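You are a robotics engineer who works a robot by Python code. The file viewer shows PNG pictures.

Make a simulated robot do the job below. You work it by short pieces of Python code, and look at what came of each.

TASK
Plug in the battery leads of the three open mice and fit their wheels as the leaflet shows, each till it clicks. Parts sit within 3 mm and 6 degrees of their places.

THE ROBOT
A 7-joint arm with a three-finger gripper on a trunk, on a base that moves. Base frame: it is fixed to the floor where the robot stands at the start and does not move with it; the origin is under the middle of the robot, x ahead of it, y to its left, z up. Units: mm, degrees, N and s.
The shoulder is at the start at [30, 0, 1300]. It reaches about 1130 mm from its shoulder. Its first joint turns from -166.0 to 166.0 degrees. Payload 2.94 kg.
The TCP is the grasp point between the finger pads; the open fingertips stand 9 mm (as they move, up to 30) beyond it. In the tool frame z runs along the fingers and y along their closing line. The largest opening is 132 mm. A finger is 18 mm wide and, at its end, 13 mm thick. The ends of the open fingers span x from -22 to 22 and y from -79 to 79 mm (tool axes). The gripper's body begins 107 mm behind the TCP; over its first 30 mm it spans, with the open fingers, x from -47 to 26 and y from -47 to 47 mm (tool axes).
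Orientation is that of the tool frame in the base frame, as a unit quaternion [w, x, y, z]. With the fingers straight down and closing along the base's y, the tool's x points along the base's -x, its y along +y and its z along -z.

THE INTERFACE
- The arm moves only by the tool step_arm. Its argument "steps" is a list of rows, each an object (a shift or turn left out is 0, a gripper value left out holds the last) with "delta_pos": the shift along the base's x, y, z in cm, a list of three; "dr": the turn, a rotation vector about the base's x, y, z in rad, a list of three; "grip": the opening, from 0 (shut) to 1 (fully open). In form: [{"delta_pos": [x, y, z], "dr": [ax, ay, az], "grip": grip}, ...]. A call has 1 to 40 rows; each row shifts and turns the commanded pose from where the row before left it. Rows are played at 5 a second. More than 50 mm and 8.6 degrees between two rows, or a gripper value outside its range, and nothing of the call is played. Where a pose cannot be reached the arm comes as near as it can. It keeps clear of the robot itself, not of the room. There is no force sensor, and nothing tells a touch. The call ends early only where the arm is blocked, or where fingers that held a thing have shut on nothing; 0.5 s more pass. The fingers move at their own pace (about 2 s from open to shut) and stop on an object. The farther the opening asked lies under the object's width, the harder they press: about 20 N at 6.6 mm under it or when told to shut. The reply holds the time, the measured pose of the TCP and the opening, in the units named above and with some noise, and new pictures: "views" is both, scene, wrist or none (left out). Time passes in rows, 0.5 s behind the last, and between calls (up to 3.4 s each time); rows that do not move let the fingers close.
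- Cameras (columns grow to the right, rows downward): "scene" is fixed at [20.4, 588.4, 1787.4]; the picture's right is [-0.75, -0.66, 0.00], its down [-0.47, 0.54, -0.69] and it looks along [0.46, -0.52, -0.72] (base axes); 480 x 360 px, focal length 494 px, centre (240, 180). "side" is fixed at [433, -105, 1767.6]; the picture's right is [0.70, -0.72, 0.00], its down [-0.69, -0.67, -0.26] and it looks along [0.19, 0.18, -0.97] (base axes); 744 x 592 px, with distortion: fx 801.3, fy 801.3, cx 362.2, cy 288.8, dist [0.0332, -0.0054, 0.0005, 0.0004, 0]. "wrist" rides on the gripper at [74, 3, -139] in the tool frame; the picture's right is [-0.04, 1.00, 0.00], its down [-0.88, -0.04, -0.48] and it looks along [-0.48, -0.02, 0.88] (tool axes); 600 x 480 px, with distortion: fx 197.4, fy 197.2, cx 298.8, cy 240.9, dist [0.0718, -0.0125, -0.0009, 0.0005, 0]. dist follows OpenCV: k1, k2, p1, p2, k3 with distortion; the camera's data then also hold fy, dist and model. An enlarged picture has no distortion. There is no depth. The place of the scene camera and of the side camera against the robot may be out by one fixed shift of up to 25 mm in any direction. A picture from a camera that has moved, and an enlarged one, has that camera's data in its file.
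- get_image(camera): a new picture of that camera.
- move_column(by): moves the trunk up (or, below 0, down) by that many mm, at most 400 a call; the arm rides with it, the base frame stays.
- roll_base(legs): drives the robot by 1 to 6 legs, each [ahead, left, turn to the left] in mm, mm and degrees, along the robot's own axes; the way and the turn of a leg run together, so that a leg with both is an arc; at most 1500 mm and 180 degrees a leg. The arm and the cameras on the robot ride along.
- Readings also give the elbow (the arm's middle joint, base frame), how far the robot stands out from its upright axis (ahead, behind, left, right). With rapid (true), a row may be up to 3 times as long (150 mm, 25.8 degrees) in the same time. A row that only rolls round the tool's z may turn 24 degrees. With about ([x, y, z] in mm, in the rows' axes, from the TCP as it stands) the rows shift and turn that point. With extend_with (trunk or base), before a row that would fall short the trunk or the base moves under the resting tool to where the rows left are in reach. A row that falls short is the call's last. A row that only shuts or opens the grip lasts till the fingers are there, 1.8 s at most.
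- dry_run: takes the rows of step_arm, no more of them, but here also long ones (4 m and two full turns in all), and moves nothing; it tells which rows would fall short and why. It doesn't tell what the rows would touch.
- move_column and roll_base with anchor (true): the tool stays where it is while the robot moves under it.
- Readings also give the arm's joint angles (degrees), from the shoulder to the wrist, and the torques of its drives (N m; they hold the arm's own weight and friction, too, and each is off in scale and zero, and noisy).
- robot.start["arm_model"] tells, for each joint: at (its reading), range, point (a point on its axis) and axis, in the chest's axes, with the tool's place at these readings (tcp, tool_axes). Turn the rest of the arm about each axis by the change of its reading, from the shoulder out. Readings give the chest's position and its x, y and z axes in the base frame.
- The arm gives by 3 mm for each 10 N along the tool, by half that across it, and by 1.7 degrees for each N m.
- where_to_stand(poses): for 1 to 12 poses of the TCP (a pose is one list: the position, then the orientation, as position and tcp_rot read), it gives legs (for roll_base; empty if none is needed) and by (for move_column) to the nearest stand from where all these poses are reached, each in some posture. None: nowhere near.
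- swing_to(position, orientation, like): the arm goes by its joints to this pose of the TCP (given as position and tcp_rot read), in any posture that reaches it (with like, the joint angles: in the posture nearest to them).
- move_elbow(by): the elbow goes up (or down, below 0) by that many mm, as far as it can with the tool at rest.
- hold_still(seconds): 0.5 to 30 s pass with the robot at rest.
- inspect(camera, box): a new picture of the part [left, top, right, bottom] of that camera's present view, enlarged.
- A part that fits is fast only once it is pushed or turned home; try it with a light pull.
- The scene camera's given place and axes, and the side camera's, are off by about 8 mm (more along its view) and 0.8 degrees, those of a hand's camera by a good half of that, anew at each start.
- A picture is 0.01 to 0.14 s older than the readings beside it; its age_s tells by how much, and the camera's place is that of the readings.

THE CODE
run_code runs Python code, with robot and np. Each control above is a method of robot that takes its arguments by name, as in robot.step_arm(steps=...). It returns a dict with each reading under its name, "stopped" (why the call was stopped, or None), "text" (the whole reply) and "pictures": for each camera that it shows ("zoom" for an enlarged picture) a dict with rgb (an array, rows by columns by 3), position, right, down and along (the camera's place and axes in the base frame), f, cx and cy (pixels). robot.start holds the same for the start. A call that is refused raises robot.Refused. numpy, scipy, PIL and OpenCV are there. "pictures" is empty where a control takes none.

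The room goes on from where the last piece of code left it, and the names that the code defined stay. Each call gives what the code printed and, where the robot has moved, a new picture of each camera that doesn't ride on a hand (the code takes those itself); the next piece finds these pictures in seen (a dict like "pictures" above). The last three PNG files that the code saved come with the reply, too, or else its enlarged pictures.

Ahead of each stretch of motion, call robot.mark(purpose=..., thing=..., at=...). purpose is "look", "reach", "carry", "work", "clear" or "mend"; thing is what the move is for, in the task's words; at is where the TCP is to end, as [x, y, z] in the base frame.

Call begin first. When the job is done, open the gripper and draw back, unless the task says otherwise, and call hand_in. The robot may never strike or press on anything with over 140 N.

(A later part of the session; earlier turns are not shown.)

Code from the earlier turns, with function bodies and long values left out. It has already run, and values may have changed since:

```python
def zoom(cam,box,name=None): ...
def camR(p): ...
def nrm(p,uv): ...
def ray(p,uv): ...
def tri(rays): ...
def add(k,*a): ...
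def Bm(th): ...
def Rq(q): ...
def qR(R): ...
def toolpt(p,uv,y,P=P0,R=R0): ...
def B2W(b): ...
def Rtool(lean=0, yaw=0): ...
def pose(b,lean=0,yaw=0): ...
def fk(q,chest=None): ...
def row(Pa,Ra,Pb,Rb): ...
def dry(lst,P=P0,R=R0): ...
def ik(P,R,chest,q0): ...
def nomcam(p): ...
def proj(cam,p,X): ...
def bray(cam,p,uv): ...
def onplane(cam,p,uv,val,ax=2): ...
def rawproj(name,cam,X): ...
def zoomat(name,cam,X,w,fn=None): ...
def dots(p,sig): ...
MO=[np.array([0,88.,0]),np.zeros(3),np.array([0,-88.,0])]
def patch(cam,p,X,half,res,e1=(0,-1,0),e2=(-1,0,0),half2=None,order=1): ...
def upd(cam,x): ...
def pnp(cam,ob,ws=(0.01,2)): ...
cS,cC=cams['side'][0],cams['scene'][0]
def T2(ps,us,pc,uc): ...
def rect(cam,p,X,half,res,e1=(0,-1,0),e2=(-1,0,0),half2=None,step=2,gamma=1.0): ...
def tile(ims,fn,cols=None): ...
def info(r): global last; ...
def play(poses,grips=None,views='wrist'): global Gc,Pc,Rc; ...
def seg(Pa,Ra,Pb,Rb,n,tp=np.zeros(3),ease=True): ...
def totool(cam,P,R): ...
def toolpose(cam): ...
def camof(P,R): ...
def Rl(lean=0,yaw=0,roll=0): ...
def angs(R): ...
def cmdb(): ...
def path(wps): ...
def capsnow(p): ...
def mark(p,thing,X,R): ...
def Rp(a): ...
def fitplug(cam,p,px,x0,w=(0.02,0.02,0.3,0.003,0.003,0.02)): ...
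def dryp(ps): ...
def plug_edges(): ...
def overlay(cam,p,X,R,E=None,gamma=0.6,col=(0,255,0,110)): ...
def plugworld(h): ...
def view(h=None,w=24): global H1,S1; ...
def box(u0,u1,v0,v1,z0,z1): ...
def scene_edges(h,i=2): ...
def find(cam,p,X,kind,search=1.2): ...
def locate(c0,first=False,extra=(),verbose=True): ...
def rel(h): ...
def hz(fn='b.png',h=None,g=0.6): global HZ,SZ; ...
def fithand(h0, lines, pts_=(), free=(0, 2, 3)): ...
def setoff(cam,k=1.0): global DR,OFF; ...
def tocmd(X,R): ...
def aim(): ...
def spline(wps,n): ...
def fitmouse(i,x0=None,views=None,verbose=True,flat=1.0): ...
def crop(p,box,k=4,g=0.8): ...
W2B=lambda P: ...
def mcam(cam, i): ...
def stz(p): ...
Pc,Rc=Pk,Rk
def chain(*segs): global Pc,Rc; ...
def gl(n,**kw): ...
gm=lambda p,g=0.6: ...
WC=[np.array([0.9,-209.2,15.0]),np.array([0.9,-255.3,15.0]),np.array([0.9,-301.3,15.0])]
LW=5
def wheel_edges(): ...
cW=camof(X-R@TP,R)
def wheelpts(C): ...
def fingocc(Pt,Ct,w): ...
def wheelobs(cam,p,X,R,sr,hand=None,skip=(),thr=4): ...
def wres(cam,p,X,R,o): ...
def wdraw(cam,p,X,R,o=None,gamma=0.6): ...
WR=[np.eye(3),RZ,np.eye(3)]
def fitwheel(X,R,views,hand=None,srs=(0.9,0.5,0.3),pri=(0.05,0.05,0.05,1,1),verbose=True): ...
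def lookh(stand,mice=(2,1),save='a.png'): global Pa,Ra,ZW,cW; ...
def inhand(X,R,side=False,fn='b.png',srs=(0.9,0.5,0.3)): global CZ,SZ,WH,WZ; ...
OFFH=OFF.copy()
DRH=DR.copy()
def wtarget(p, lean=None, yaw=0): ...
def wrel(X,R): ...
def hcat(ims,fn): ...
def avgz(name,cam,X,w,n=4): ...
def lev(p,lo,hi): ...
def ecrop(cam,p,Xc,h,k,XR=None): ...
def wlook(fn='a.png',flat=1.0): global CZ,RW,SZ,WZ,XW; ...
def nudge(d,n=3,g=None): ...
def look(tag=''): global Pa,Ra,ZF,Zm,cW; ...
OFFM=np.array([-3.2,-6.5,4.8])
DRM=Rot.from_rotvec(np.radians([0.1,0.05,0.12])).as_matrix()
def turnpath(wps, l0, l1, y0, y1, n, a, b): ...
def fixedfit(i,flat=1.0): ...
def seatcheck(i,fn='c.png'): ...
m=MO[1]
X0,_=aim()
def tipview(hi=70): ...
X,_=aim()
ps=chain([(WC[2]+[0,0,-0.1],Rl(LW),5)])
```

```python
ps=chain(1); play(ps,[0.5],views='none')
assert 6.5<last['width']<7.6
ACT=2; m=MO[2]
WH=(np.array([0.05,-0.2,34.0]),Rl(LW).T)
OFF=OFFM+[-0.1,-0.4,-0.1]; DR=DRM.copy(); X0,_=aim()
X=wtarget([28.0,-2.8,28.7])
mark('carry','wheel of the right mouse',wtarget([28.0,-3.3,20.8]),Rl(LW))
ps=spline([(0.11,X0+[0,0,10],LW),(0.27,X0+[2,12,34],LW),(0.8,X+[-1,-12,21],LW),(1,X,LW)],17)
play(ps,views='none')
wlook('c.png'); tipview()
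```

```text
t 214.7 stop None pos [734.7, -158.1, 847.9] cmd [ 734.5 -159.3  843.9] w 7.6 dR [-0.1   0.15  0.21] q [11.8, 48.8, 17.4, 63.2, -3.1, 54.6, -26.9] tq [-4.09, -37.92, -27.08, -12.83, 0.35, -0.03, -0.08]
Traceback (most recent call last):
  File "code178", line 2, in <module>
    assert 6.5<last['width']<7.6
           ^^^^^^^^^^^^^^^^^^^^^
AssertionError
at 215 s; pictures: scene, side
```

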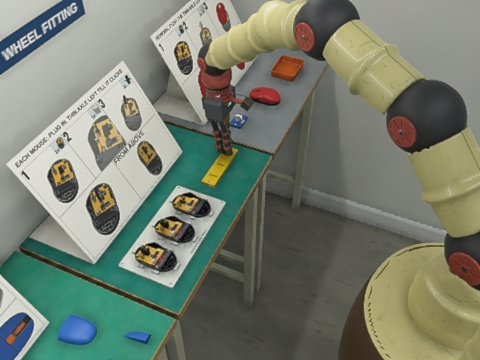

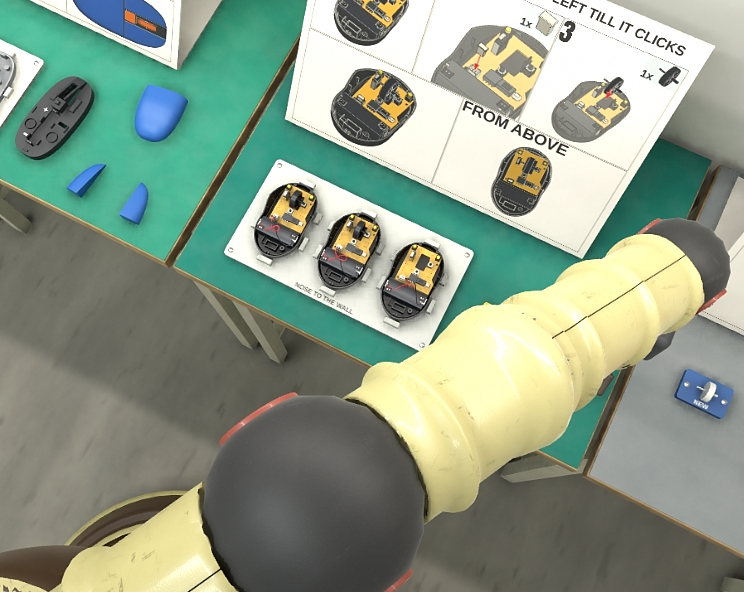

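```python
X,R=inhand(WC[2],WR[2])
```

```text
wheel [   0.46 -301.47   14.35] axis [ 3.07 99.92  2.71] n [15, 15] med [np.float64(0.107), np.float64(0.041)]
in hand [ 0.55  0.06 34.83] axis [-2.95 99.91 -2.89]
at 215 s; pictures: b.png
```

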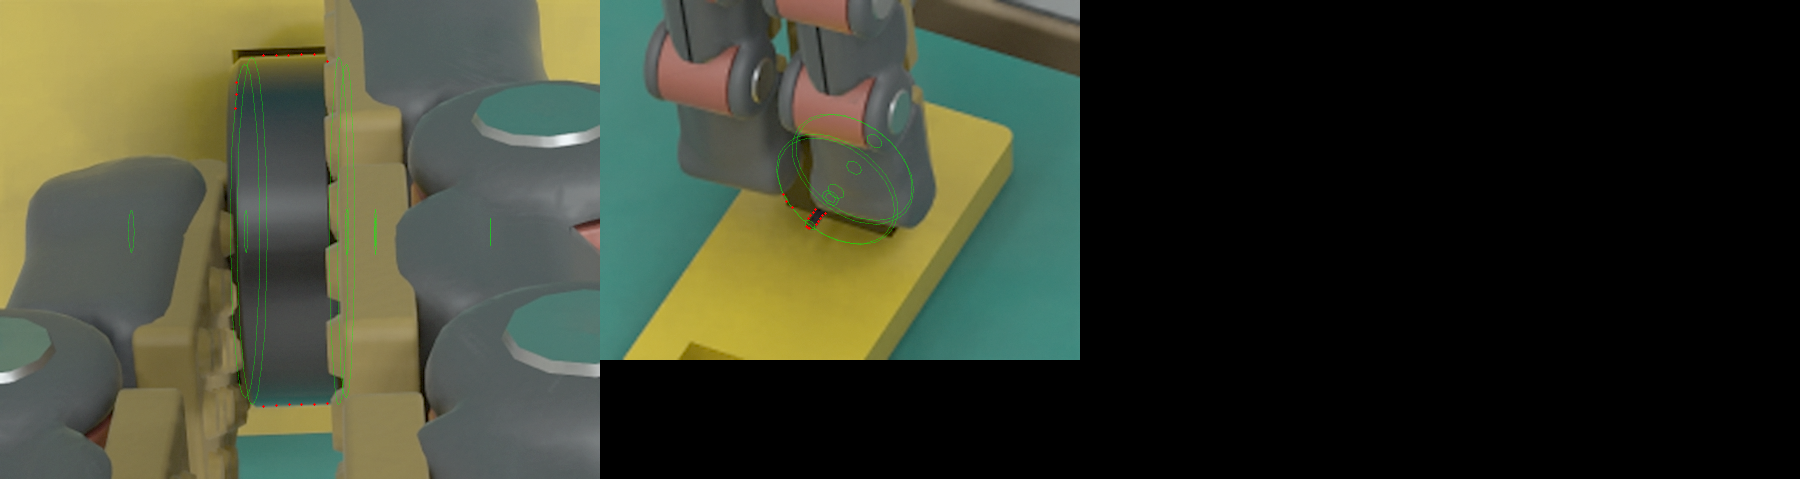

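```python
ACT=2; m=MO[2]
WH=(np.array([0.3,-0.2,34.0]),Rl(LW).T)
OFF=OFFM+[-0.1,-0.4,-0.1]; DR=DRM.copy(); X0,_=aim()
X=wtarget([28.0,-2.8,28.7])
mark('carry','wheel of the right mouse',wtarget([28.0,-3.3,20.8]),Rl(LW))
ps=spline([(0.11,X0+[0,0,10],LW),(0.27,X0+[2,12,34],LW),(0.8,X+[-1,-12,21],LW),(1,X,LW)],17)
play(ps,views='none')
wlook('c.png'); tipview()
```

```text
t 219.0 stop None pos [699.2, 51.9, 858.7] cmd [698.7  50.8 857.9] w 6.9 dR [-0.2   0.02  0.17] q [-4.8, 40.1, 21.7, 72.5, -1.6, 50.3, -11.0] tq [-3.98, -35.05, -25.45, -12.28, 0.31, -0.08, 0.09]
W n 23 tip [28.33 -1.03 28.22] ang [0.02 5.16 0.11] dev [0.14 0.87 0.07] dang [0.02 0.16 0.11]
mouse 2 [ 9 12  9] shift [ 0.29  0.56 -0.11] rot [ 0.01 -0.07  0.25] rms 0.048 hub [28.22 11.28 20.73] sock [-2.44 12.55 17.49]
in mouse: centre [28.11 -1.91 28.8 ] thin tip [28.14 11.59 28.8 ] thick tip [ 28.08 -13.41  28.79]
[28.14 11.59 28.8 ] [-451.9   709.52  965.57] [-261.32  -66.65  961.26]
at 219 s; pictures: scene, side, c.png, b.png, a.png
```

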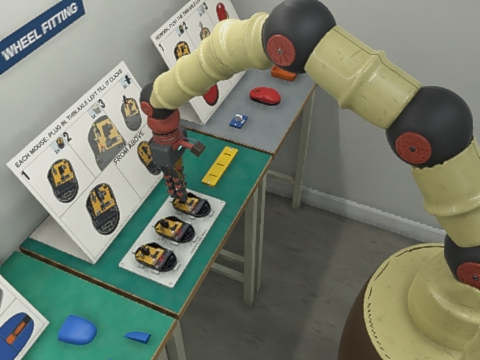

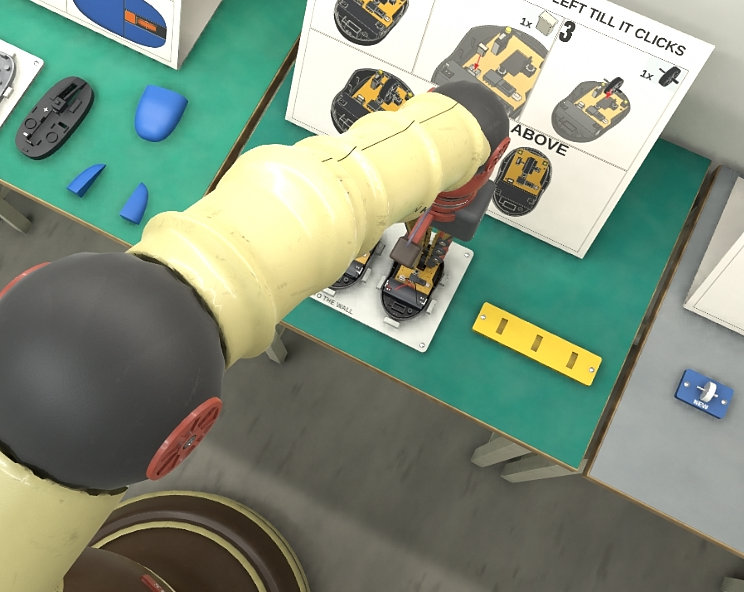

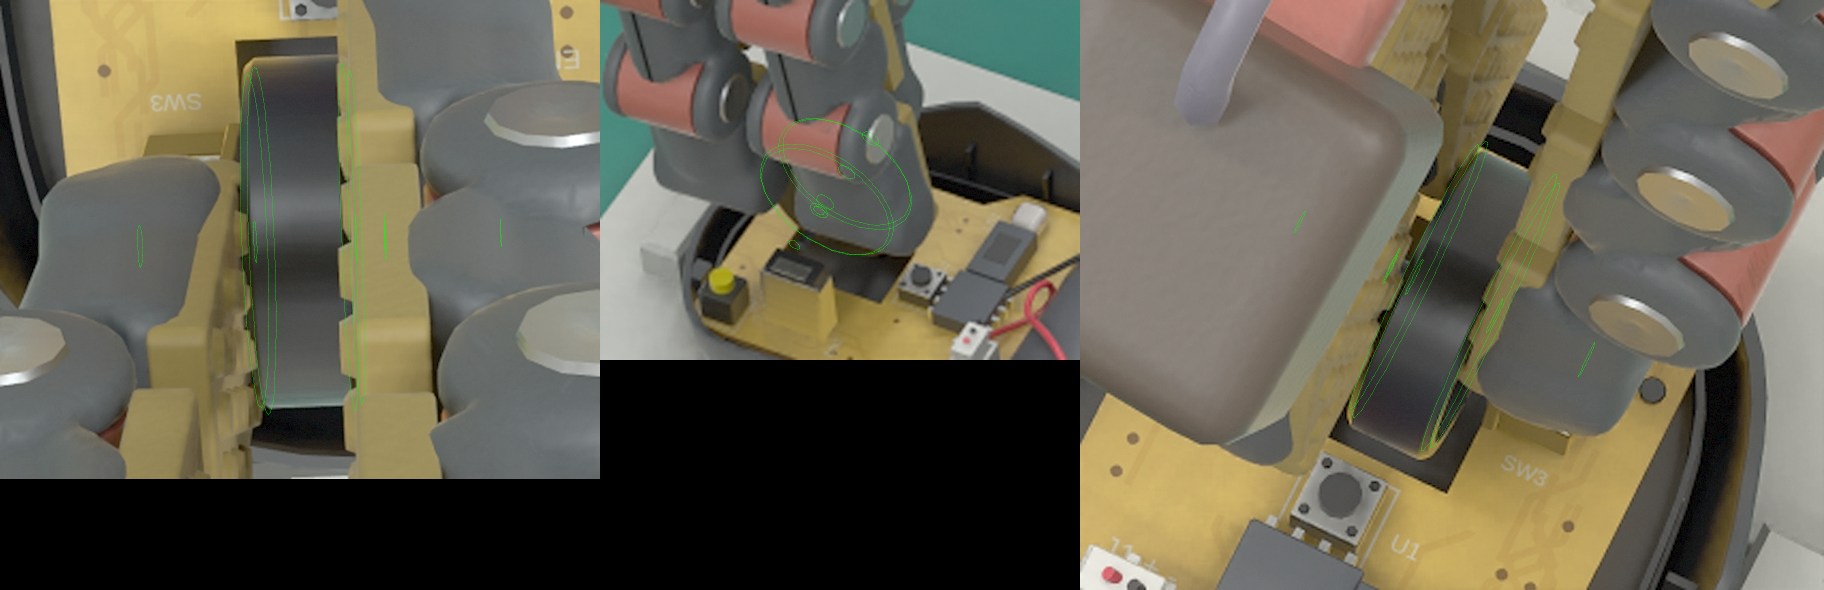

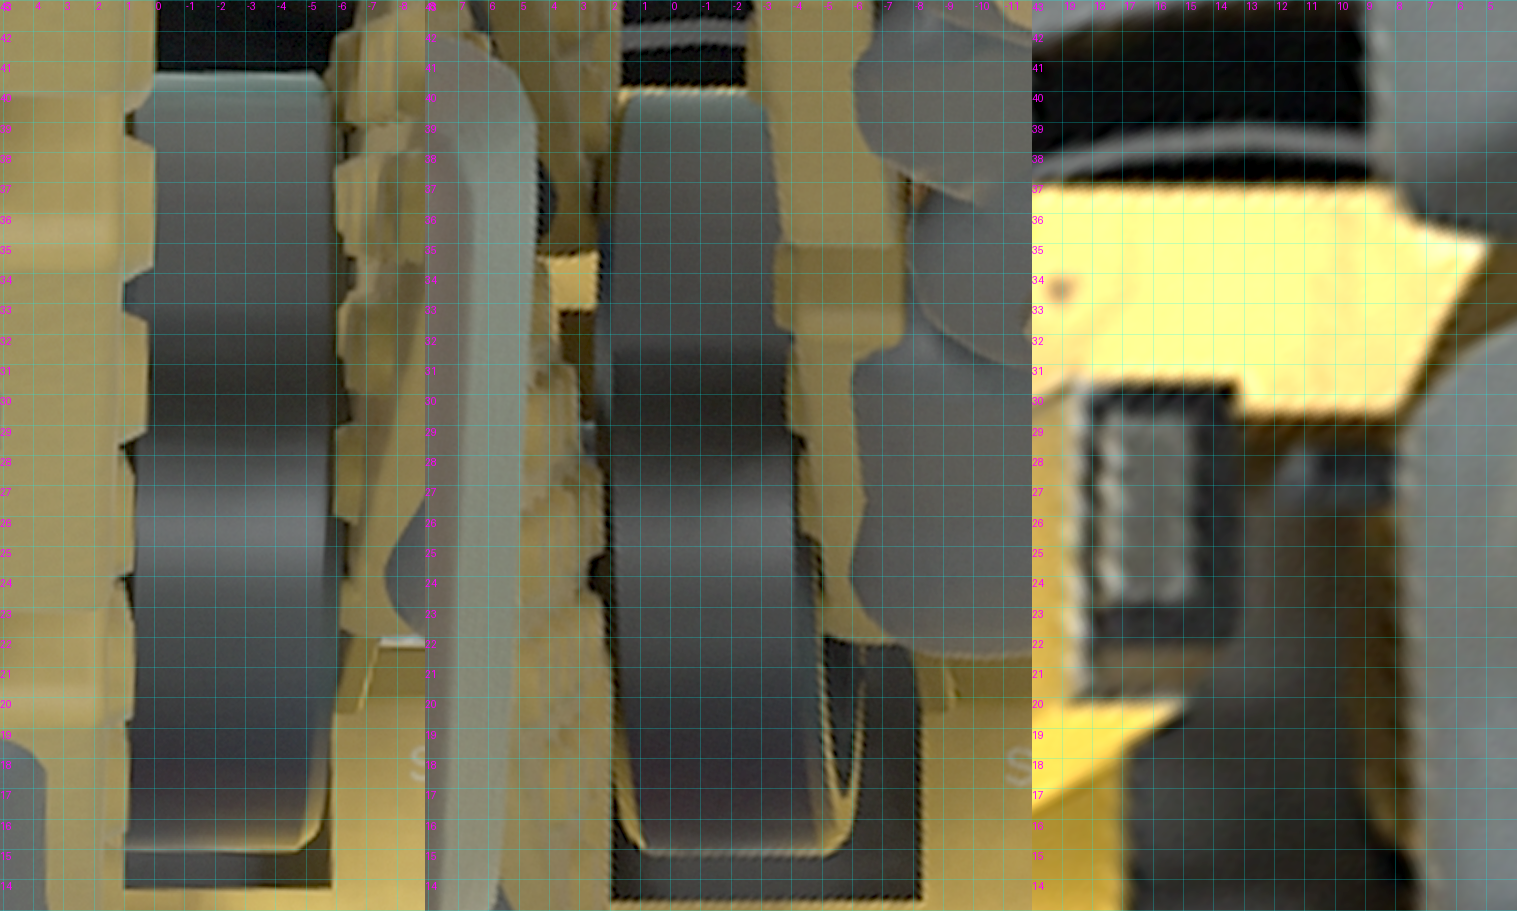

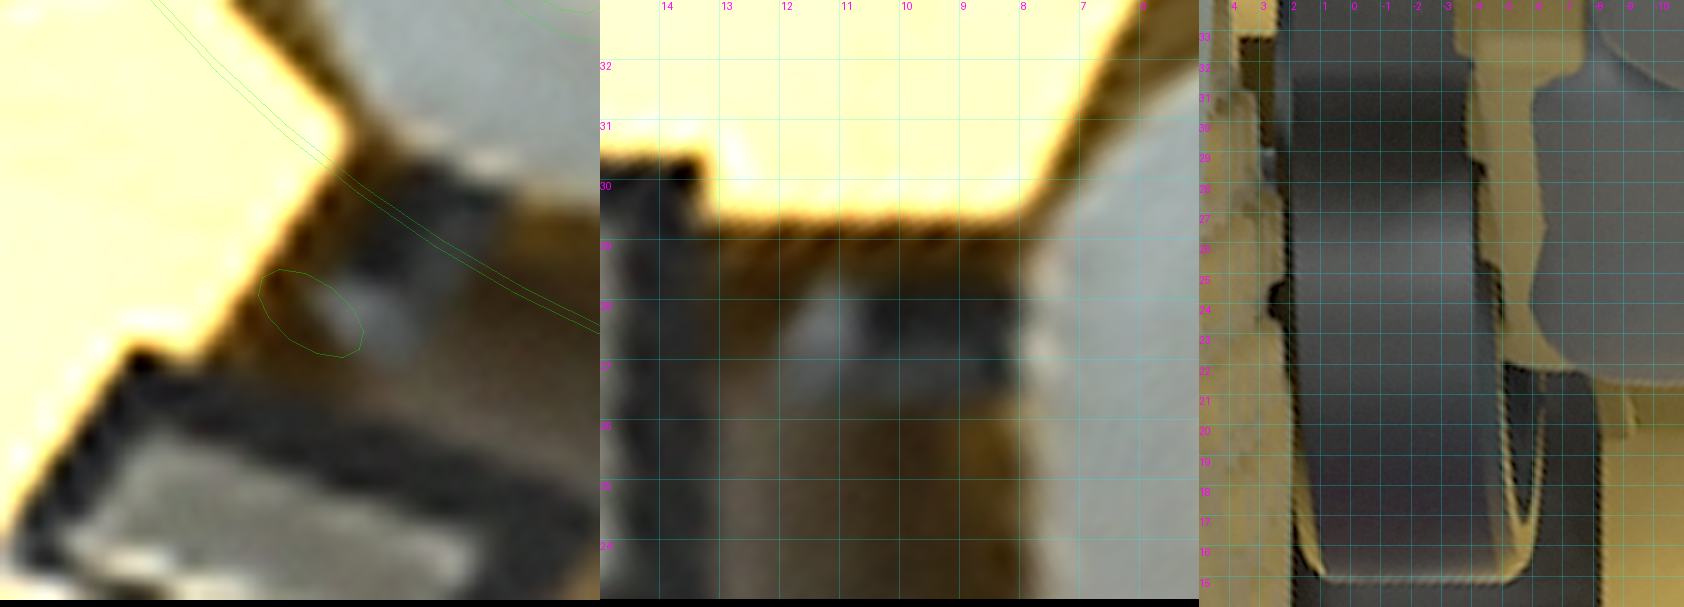

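```python
WH=(np.array([1.05,-0.2,33.85]),Rl(LW).T)
wrel(Pa+Ra@WH[0],Ra@WH[1])
nudge([0.4,-1.3,-1.9],3); wlook()
```

```text
in mouse: centre [27.37 -1.91 29.01] thin tip [27.41 11.59 29.02] thick tip [ 27.35 -13.41  29.01]
t 219.8 stop None pos [697.9, 50.0, 858.8] cmd [699.5  49.7 856. ] w 6.9 dR [-0.2   0.02  0.17] q [-4.7, 40.3, 21.7, 72.3, -1.6, 50.2, -11.2] tq [-3.13, -35.38, -25.23, -12.04, 0.42, -0.13, -0.07]
W n 23 tip [28.41 -2.77 26.56] ang [0.01 5.17 0.13] dev [-0.18  0.43  0.31] dang [0.01 0.17 0.13]
mouse 2 [ 8 12  9] shift [ 0.29  0.49 -0.14] rot [ 0.02 -0.05  0.13] rms 0.053 hub [28.24 11.14 20.69] sock [-2.41 12.47 17.46]
in mouse: centre [27.45 -3.5  27.39] thin tip [27.45 10.   27.39] thick tip [ 27.45 -15.    27.39]
at 220 s; pictures: scene, side, a.png, b.png
```

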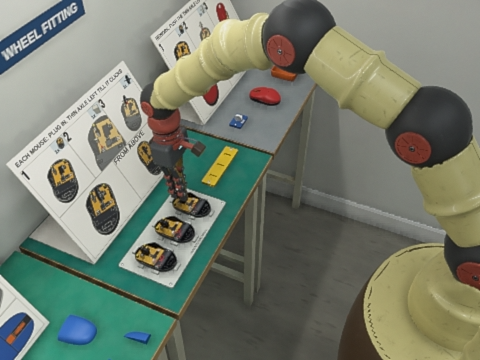

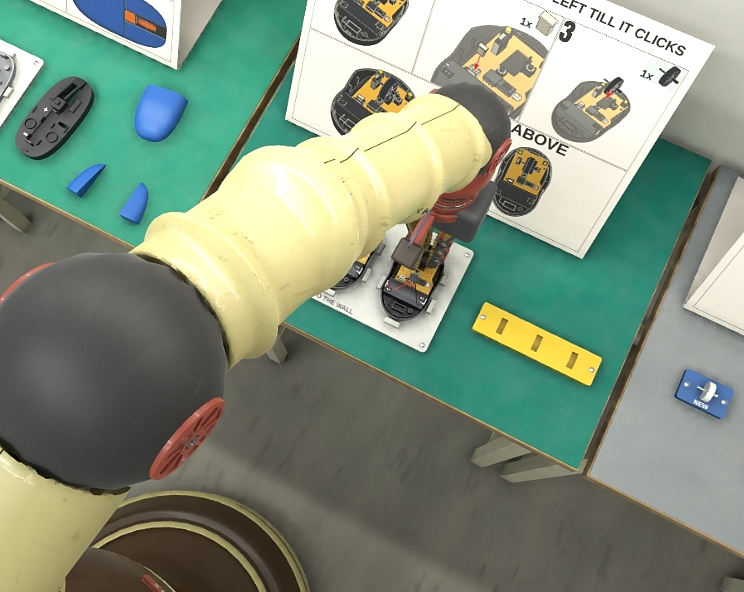

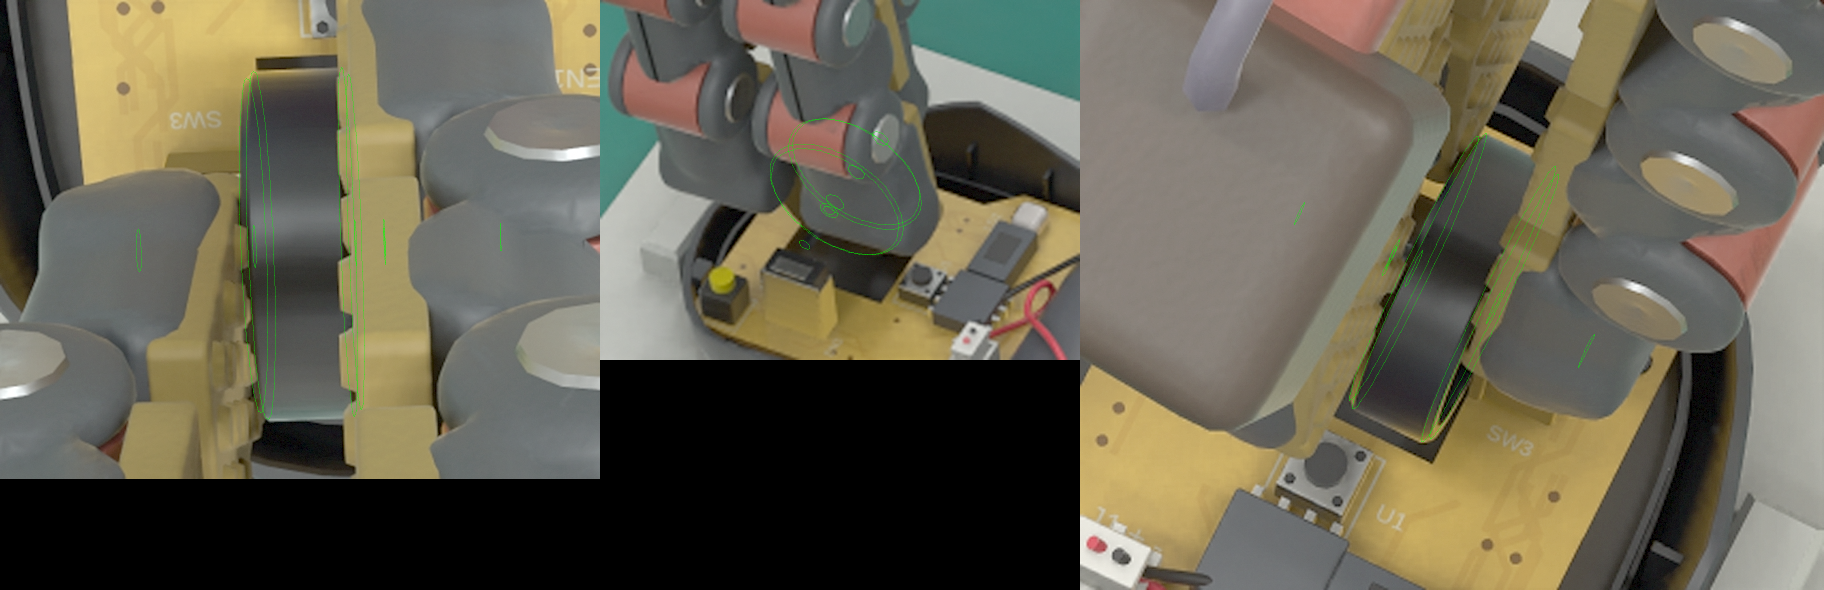

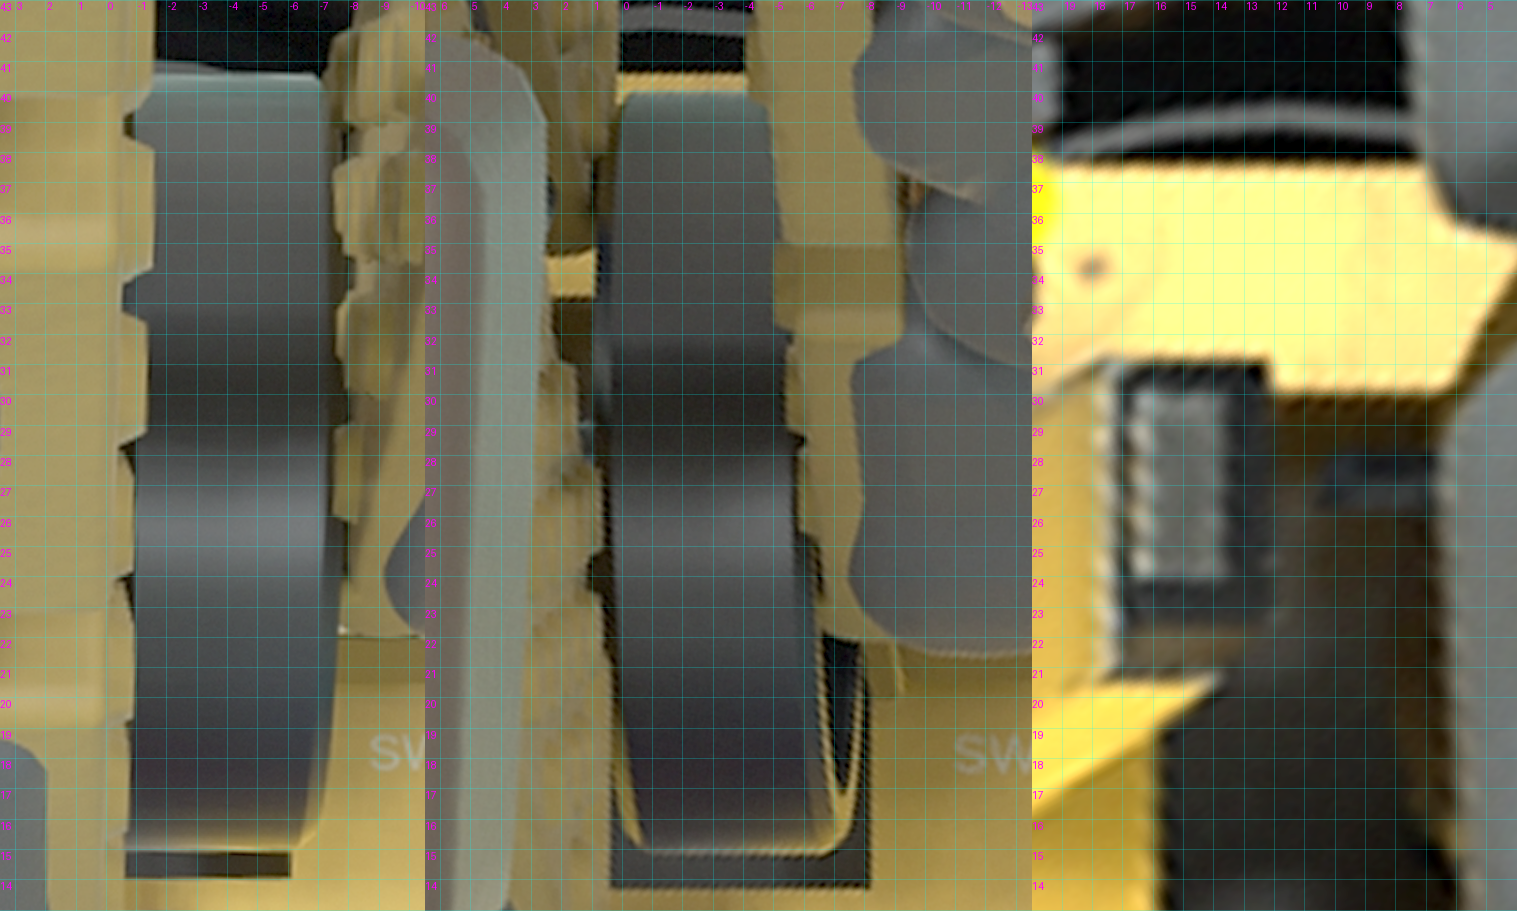

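```python
X,_=aim()
ps=chain([(X+[0.3,0,-2.0],Rl(LW),2,False),(X+[0.3,0.05,-6.0],Rl(LW),5,False)])
play(ps,views='none'); wlook()
```

```text
t 221.4 stop None pos [699.7, 49.6, 852.1] cmd [699.7  49.8 850. ] w 6.9 dR [-0.11  0.15  0.05] q [-4.7, 40.9, 21.8, 72.0, -1.6, 49.9, -11.1] tq [-3.78, -35.73, -25.12, -11.43, 0.32, -0.13, 0.06]
W n 22 tip [29.26 -2.88 20.47] ang [0.02 5.2  0.09] dev [0.37 0.27 0.22] dang [0.02 0.2  0.09]
mouse 2 [ 8 12  9] shift [ 0.26  0.31 -0.14] rot [-0.01  0.01 -0.06] rms 0.048 hub [28.28 10.88 20.65] sock [-2.37 12.32 17.46]
in mouse: centre [28.31 -3.37 21.33] thin tip [28.28 10.13 21.34] thick tip [ 28.34 -14.87  21.33]
at 221 s; pictures: scene, side, a.png, b.png
```

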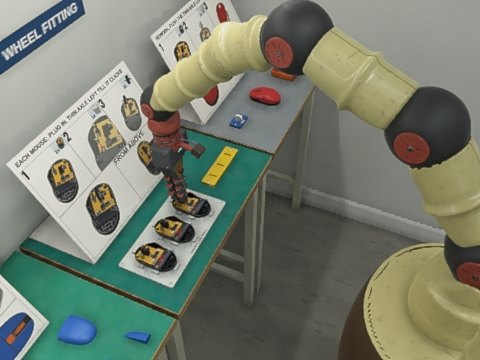

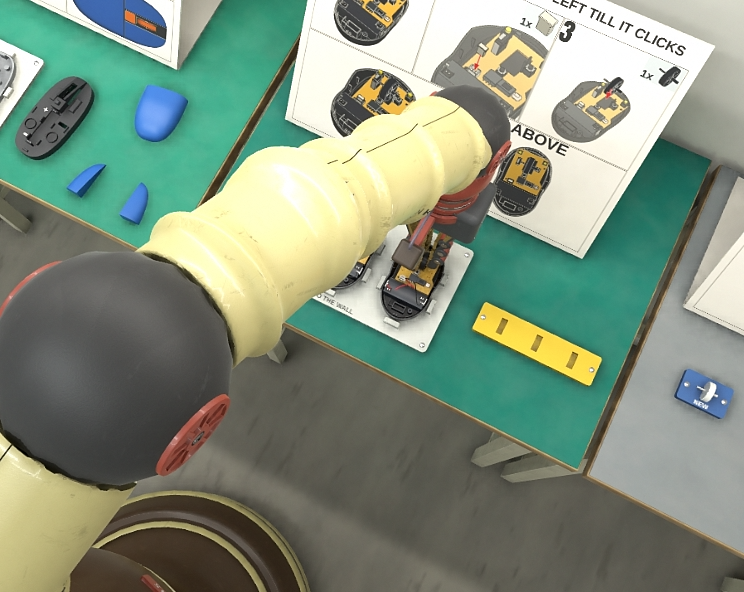

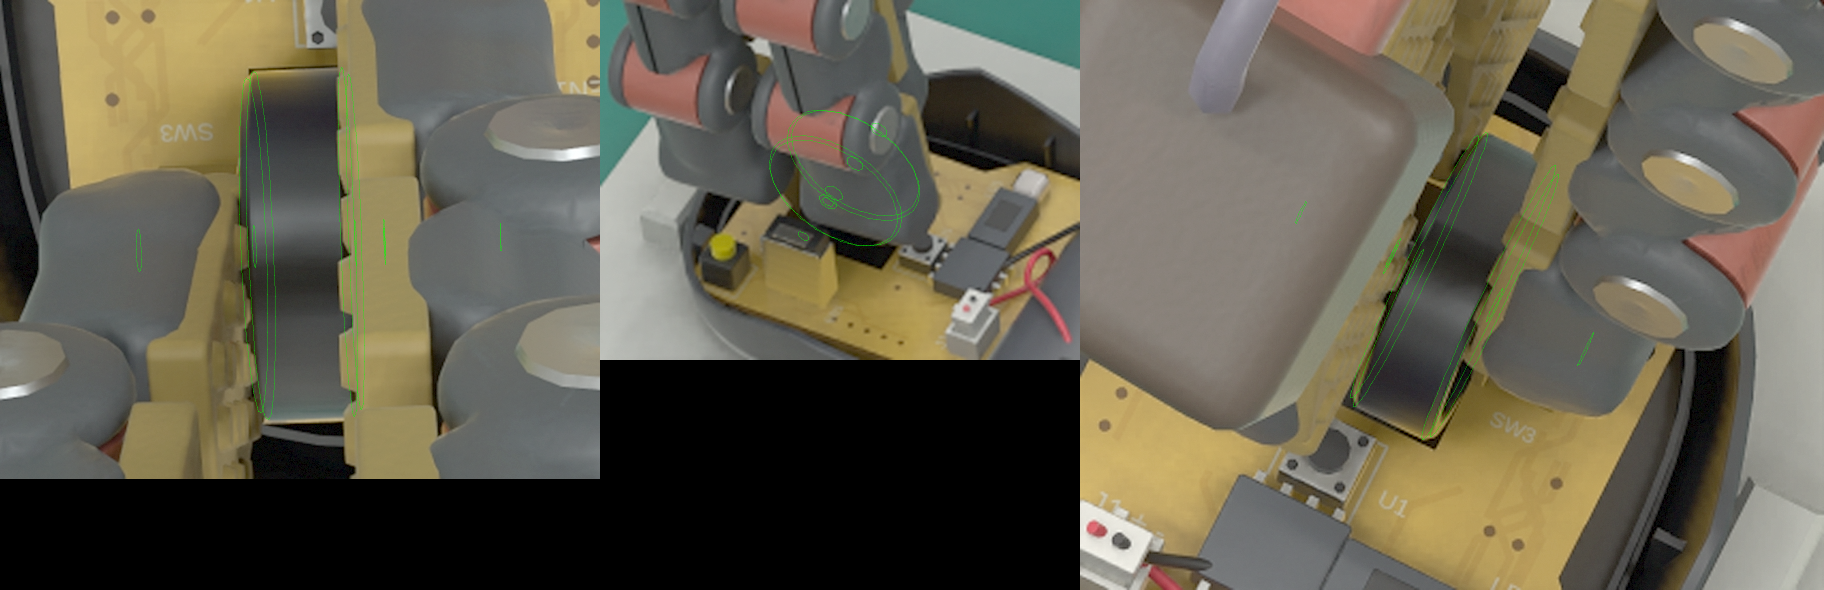

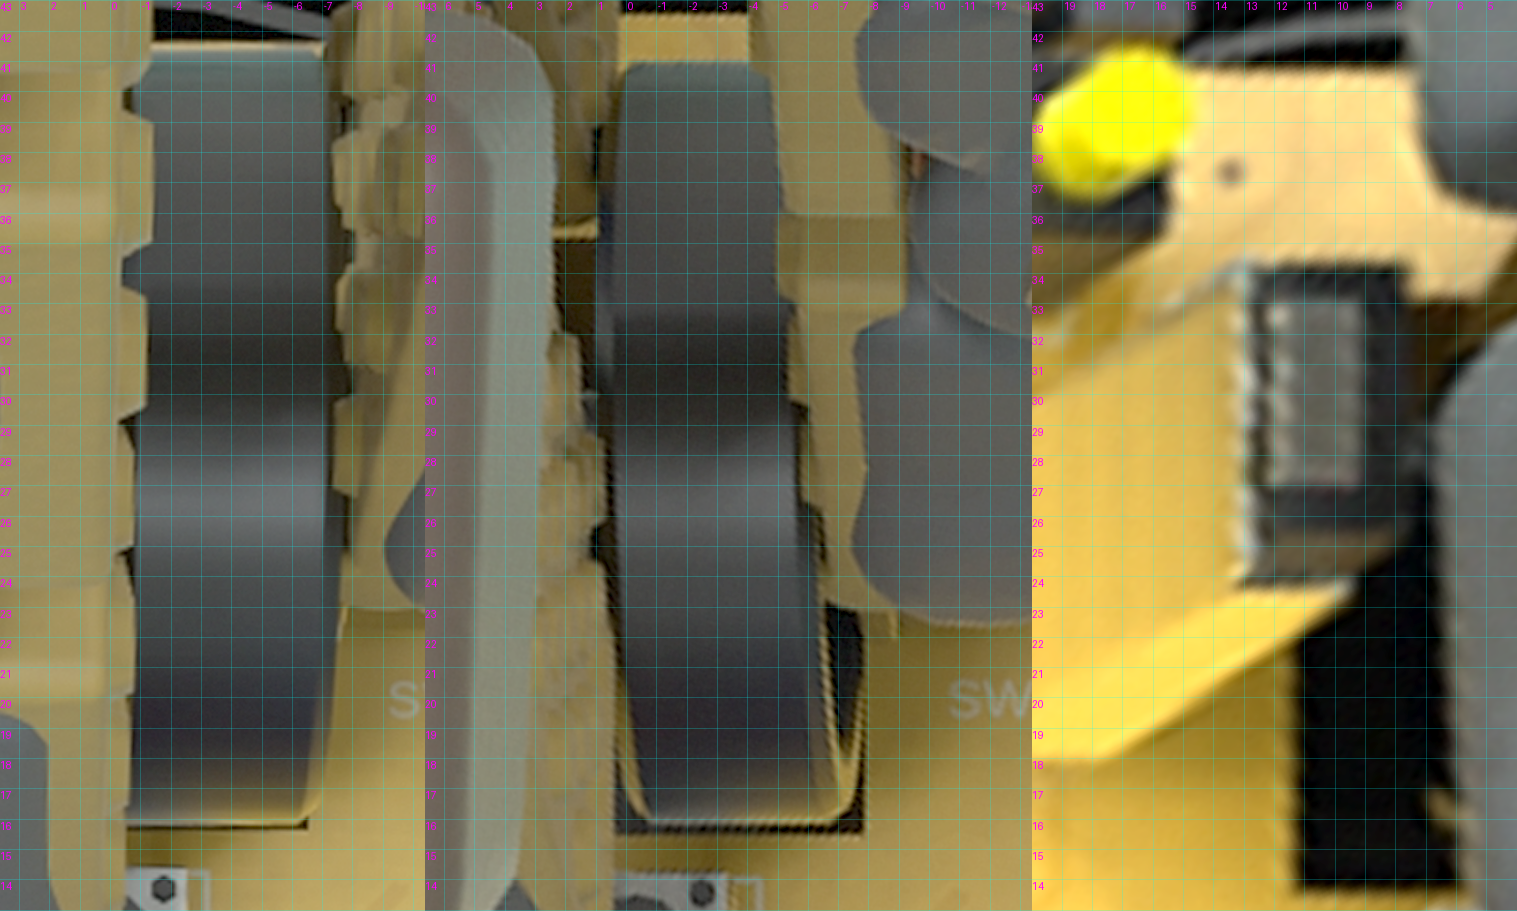

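```python
mark('work','wheel of the right mouse',wtarget([28.0,0.7,20.8]),Rl(LW))
X,_=aim()
ps=chain([(X+[-0.15,0.3,-0.55],Rl(LW),2,False),(X+[-0.15,2.7,-0.55],Rl(LW),3,False)])
play(ps,views='none'); wlook(flat=0.02)
```

```text
t 222.6 stop None pos [697.8, 52.5, 852.4] cmd [698.8  52.3 849.4] w 6.9 dR [-0.21  0.02  0.06] q [-5.0, 40.9, 21.8, 72.0, -1.6, 49.9, -10.9] tq [-4.17, -34.4, -26.03, -11.83, 0.3, 0.05, -0.01]
W n 22 tip [29.65 -0.19 20.14] ang [0.02 5.2  0.08] dev [0.91 0.26 0.44] dang [0.02 0.2  0.08]
mouse 2 [ 8 13  7] shift [ 0.59  0.59 -0.14] rot [-0.    0.01  0.22] rms 0.042 hub [28.56 11.3  20.65] sock [-2.1  12.58 17.46]
in mouse: centre [28.36 -1.09 21.  ] thin tip [28.4  12.41 21.01] thick tip [ 28.34 -12.59  21.  ]
at 223 s; pictures: scene, side, a.png, b.png
```

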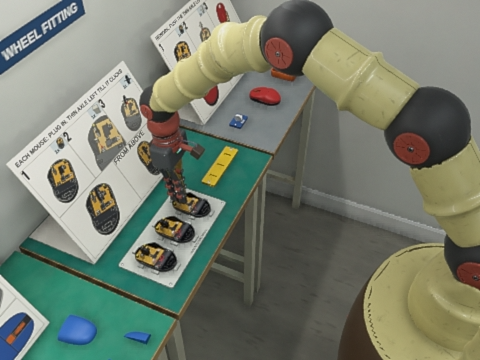

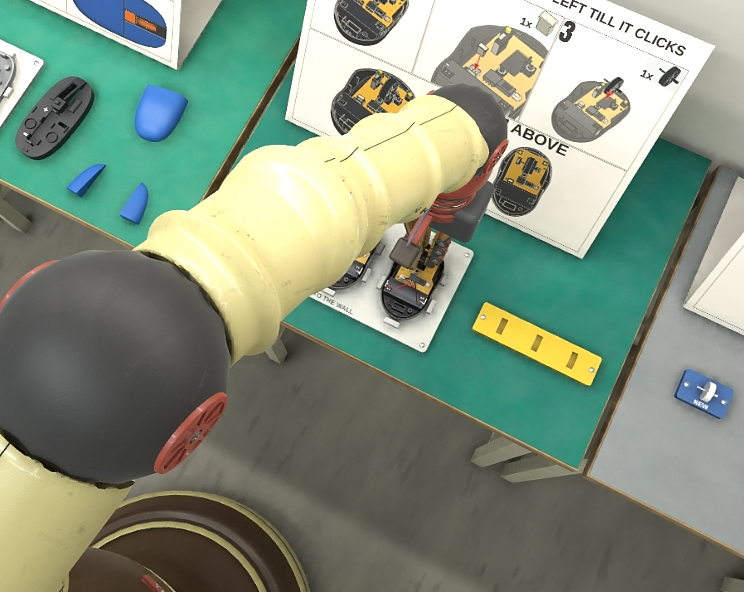

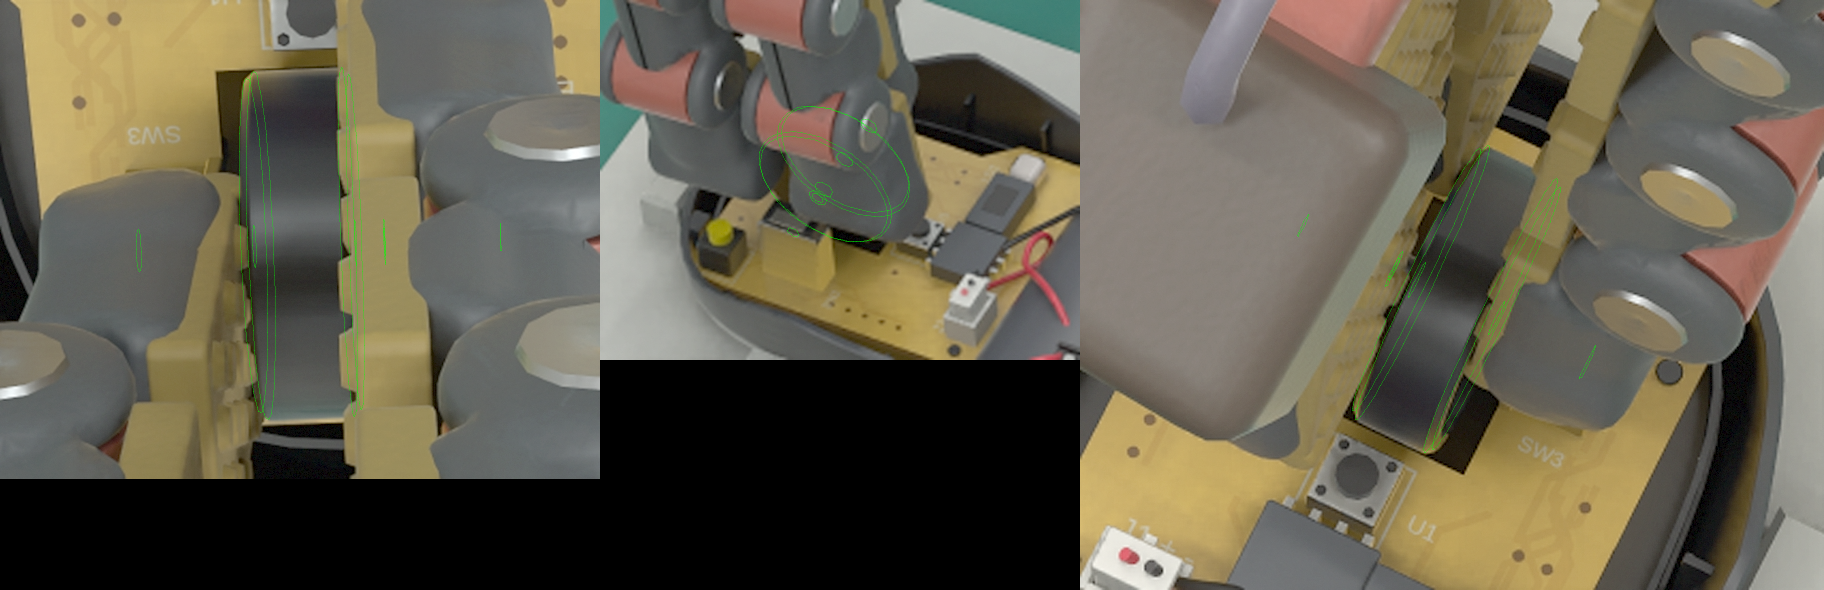

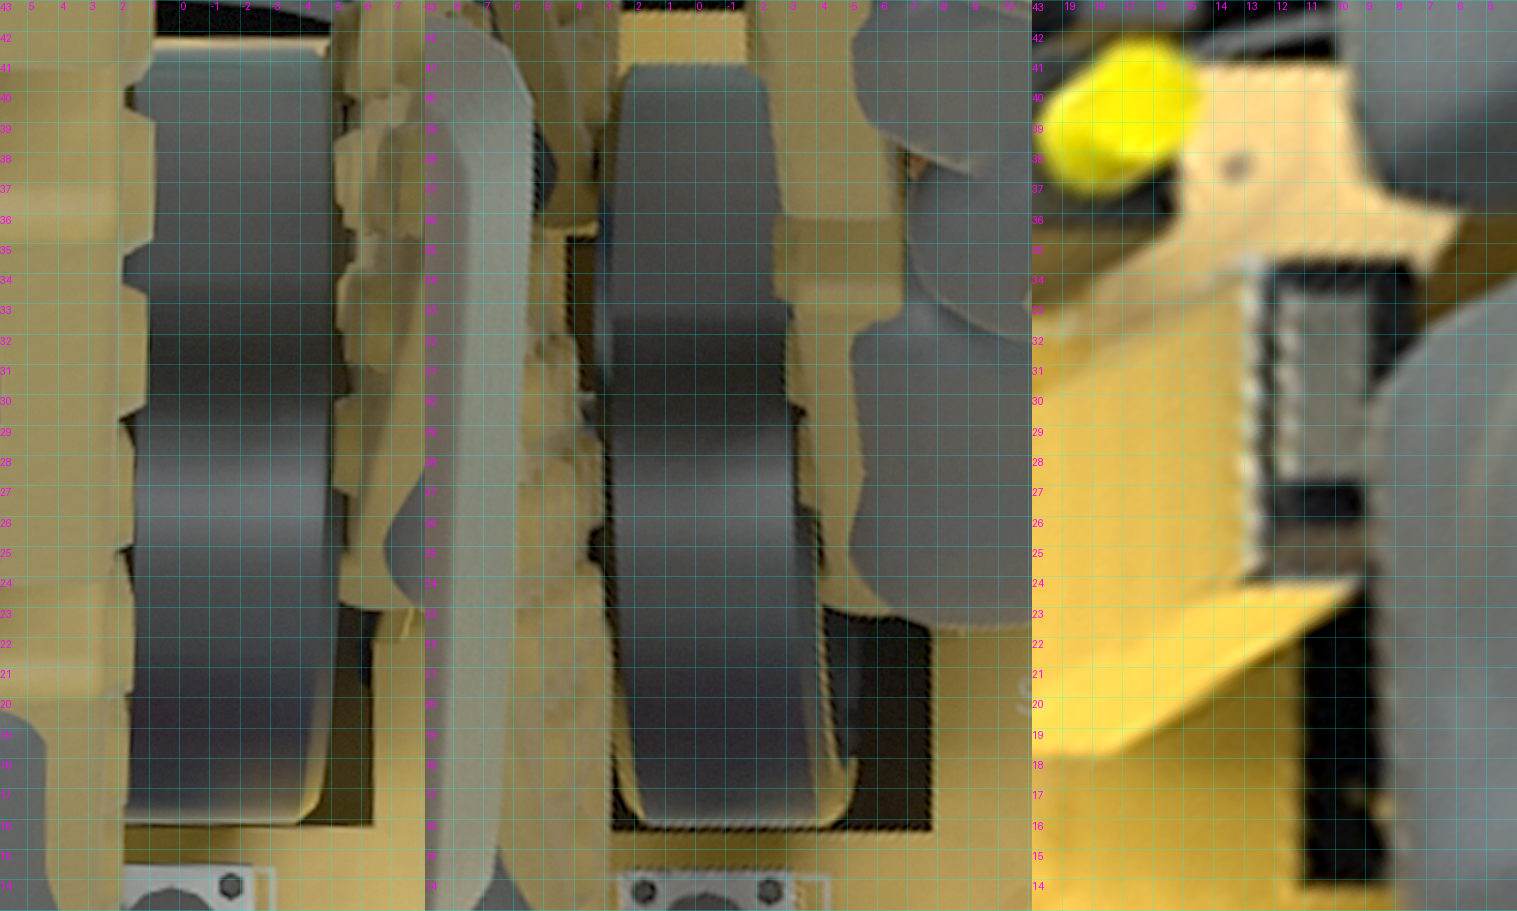

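```python
X,_=aim()
ps=chain([(X+[-0.3,2.2,-0.2],Rl(LW),3,False),(X+[-0.3,4.3,-1.1],Rl(LW),3,False)])
play(ps,views='none'); wlook(flat=0.02)
```

```text
t 224.0 stop None pos [697.5, 54.2, 853.2] cmd [697.3  56.4 848.3] w 6.9 dR [-0.41 -0.13  0.18] q [-5.3, 40.6, 22.0, 72.3, -2.0, 49.5, -10.4] tq [-7.62, -32.68, -23.45, -10.74, 1.51, 0.23, 0.11]
W n 23 tip [29.07  1.31 20.23] ang [-0.32  5.09  0.19] dev [ 0.63 -2.55  1.63] dang [-0.32  0.09  0.19]
mouse 2 [ 8 13  7] shift [0.26 0.43 0.27] rot [-0.95  0.1   0.46] rms 0.043 hub [28.21 11.6  20.84] sock [-2.46 12.7  17.67]
in mouse: centre [28.08  0.1  20.73] thin tip [28.15 13.6  20.89] thick tip [ 28.03 -11.39  20.6 ]
at 224 s; pictures: scene, side, a.png, b.png
```

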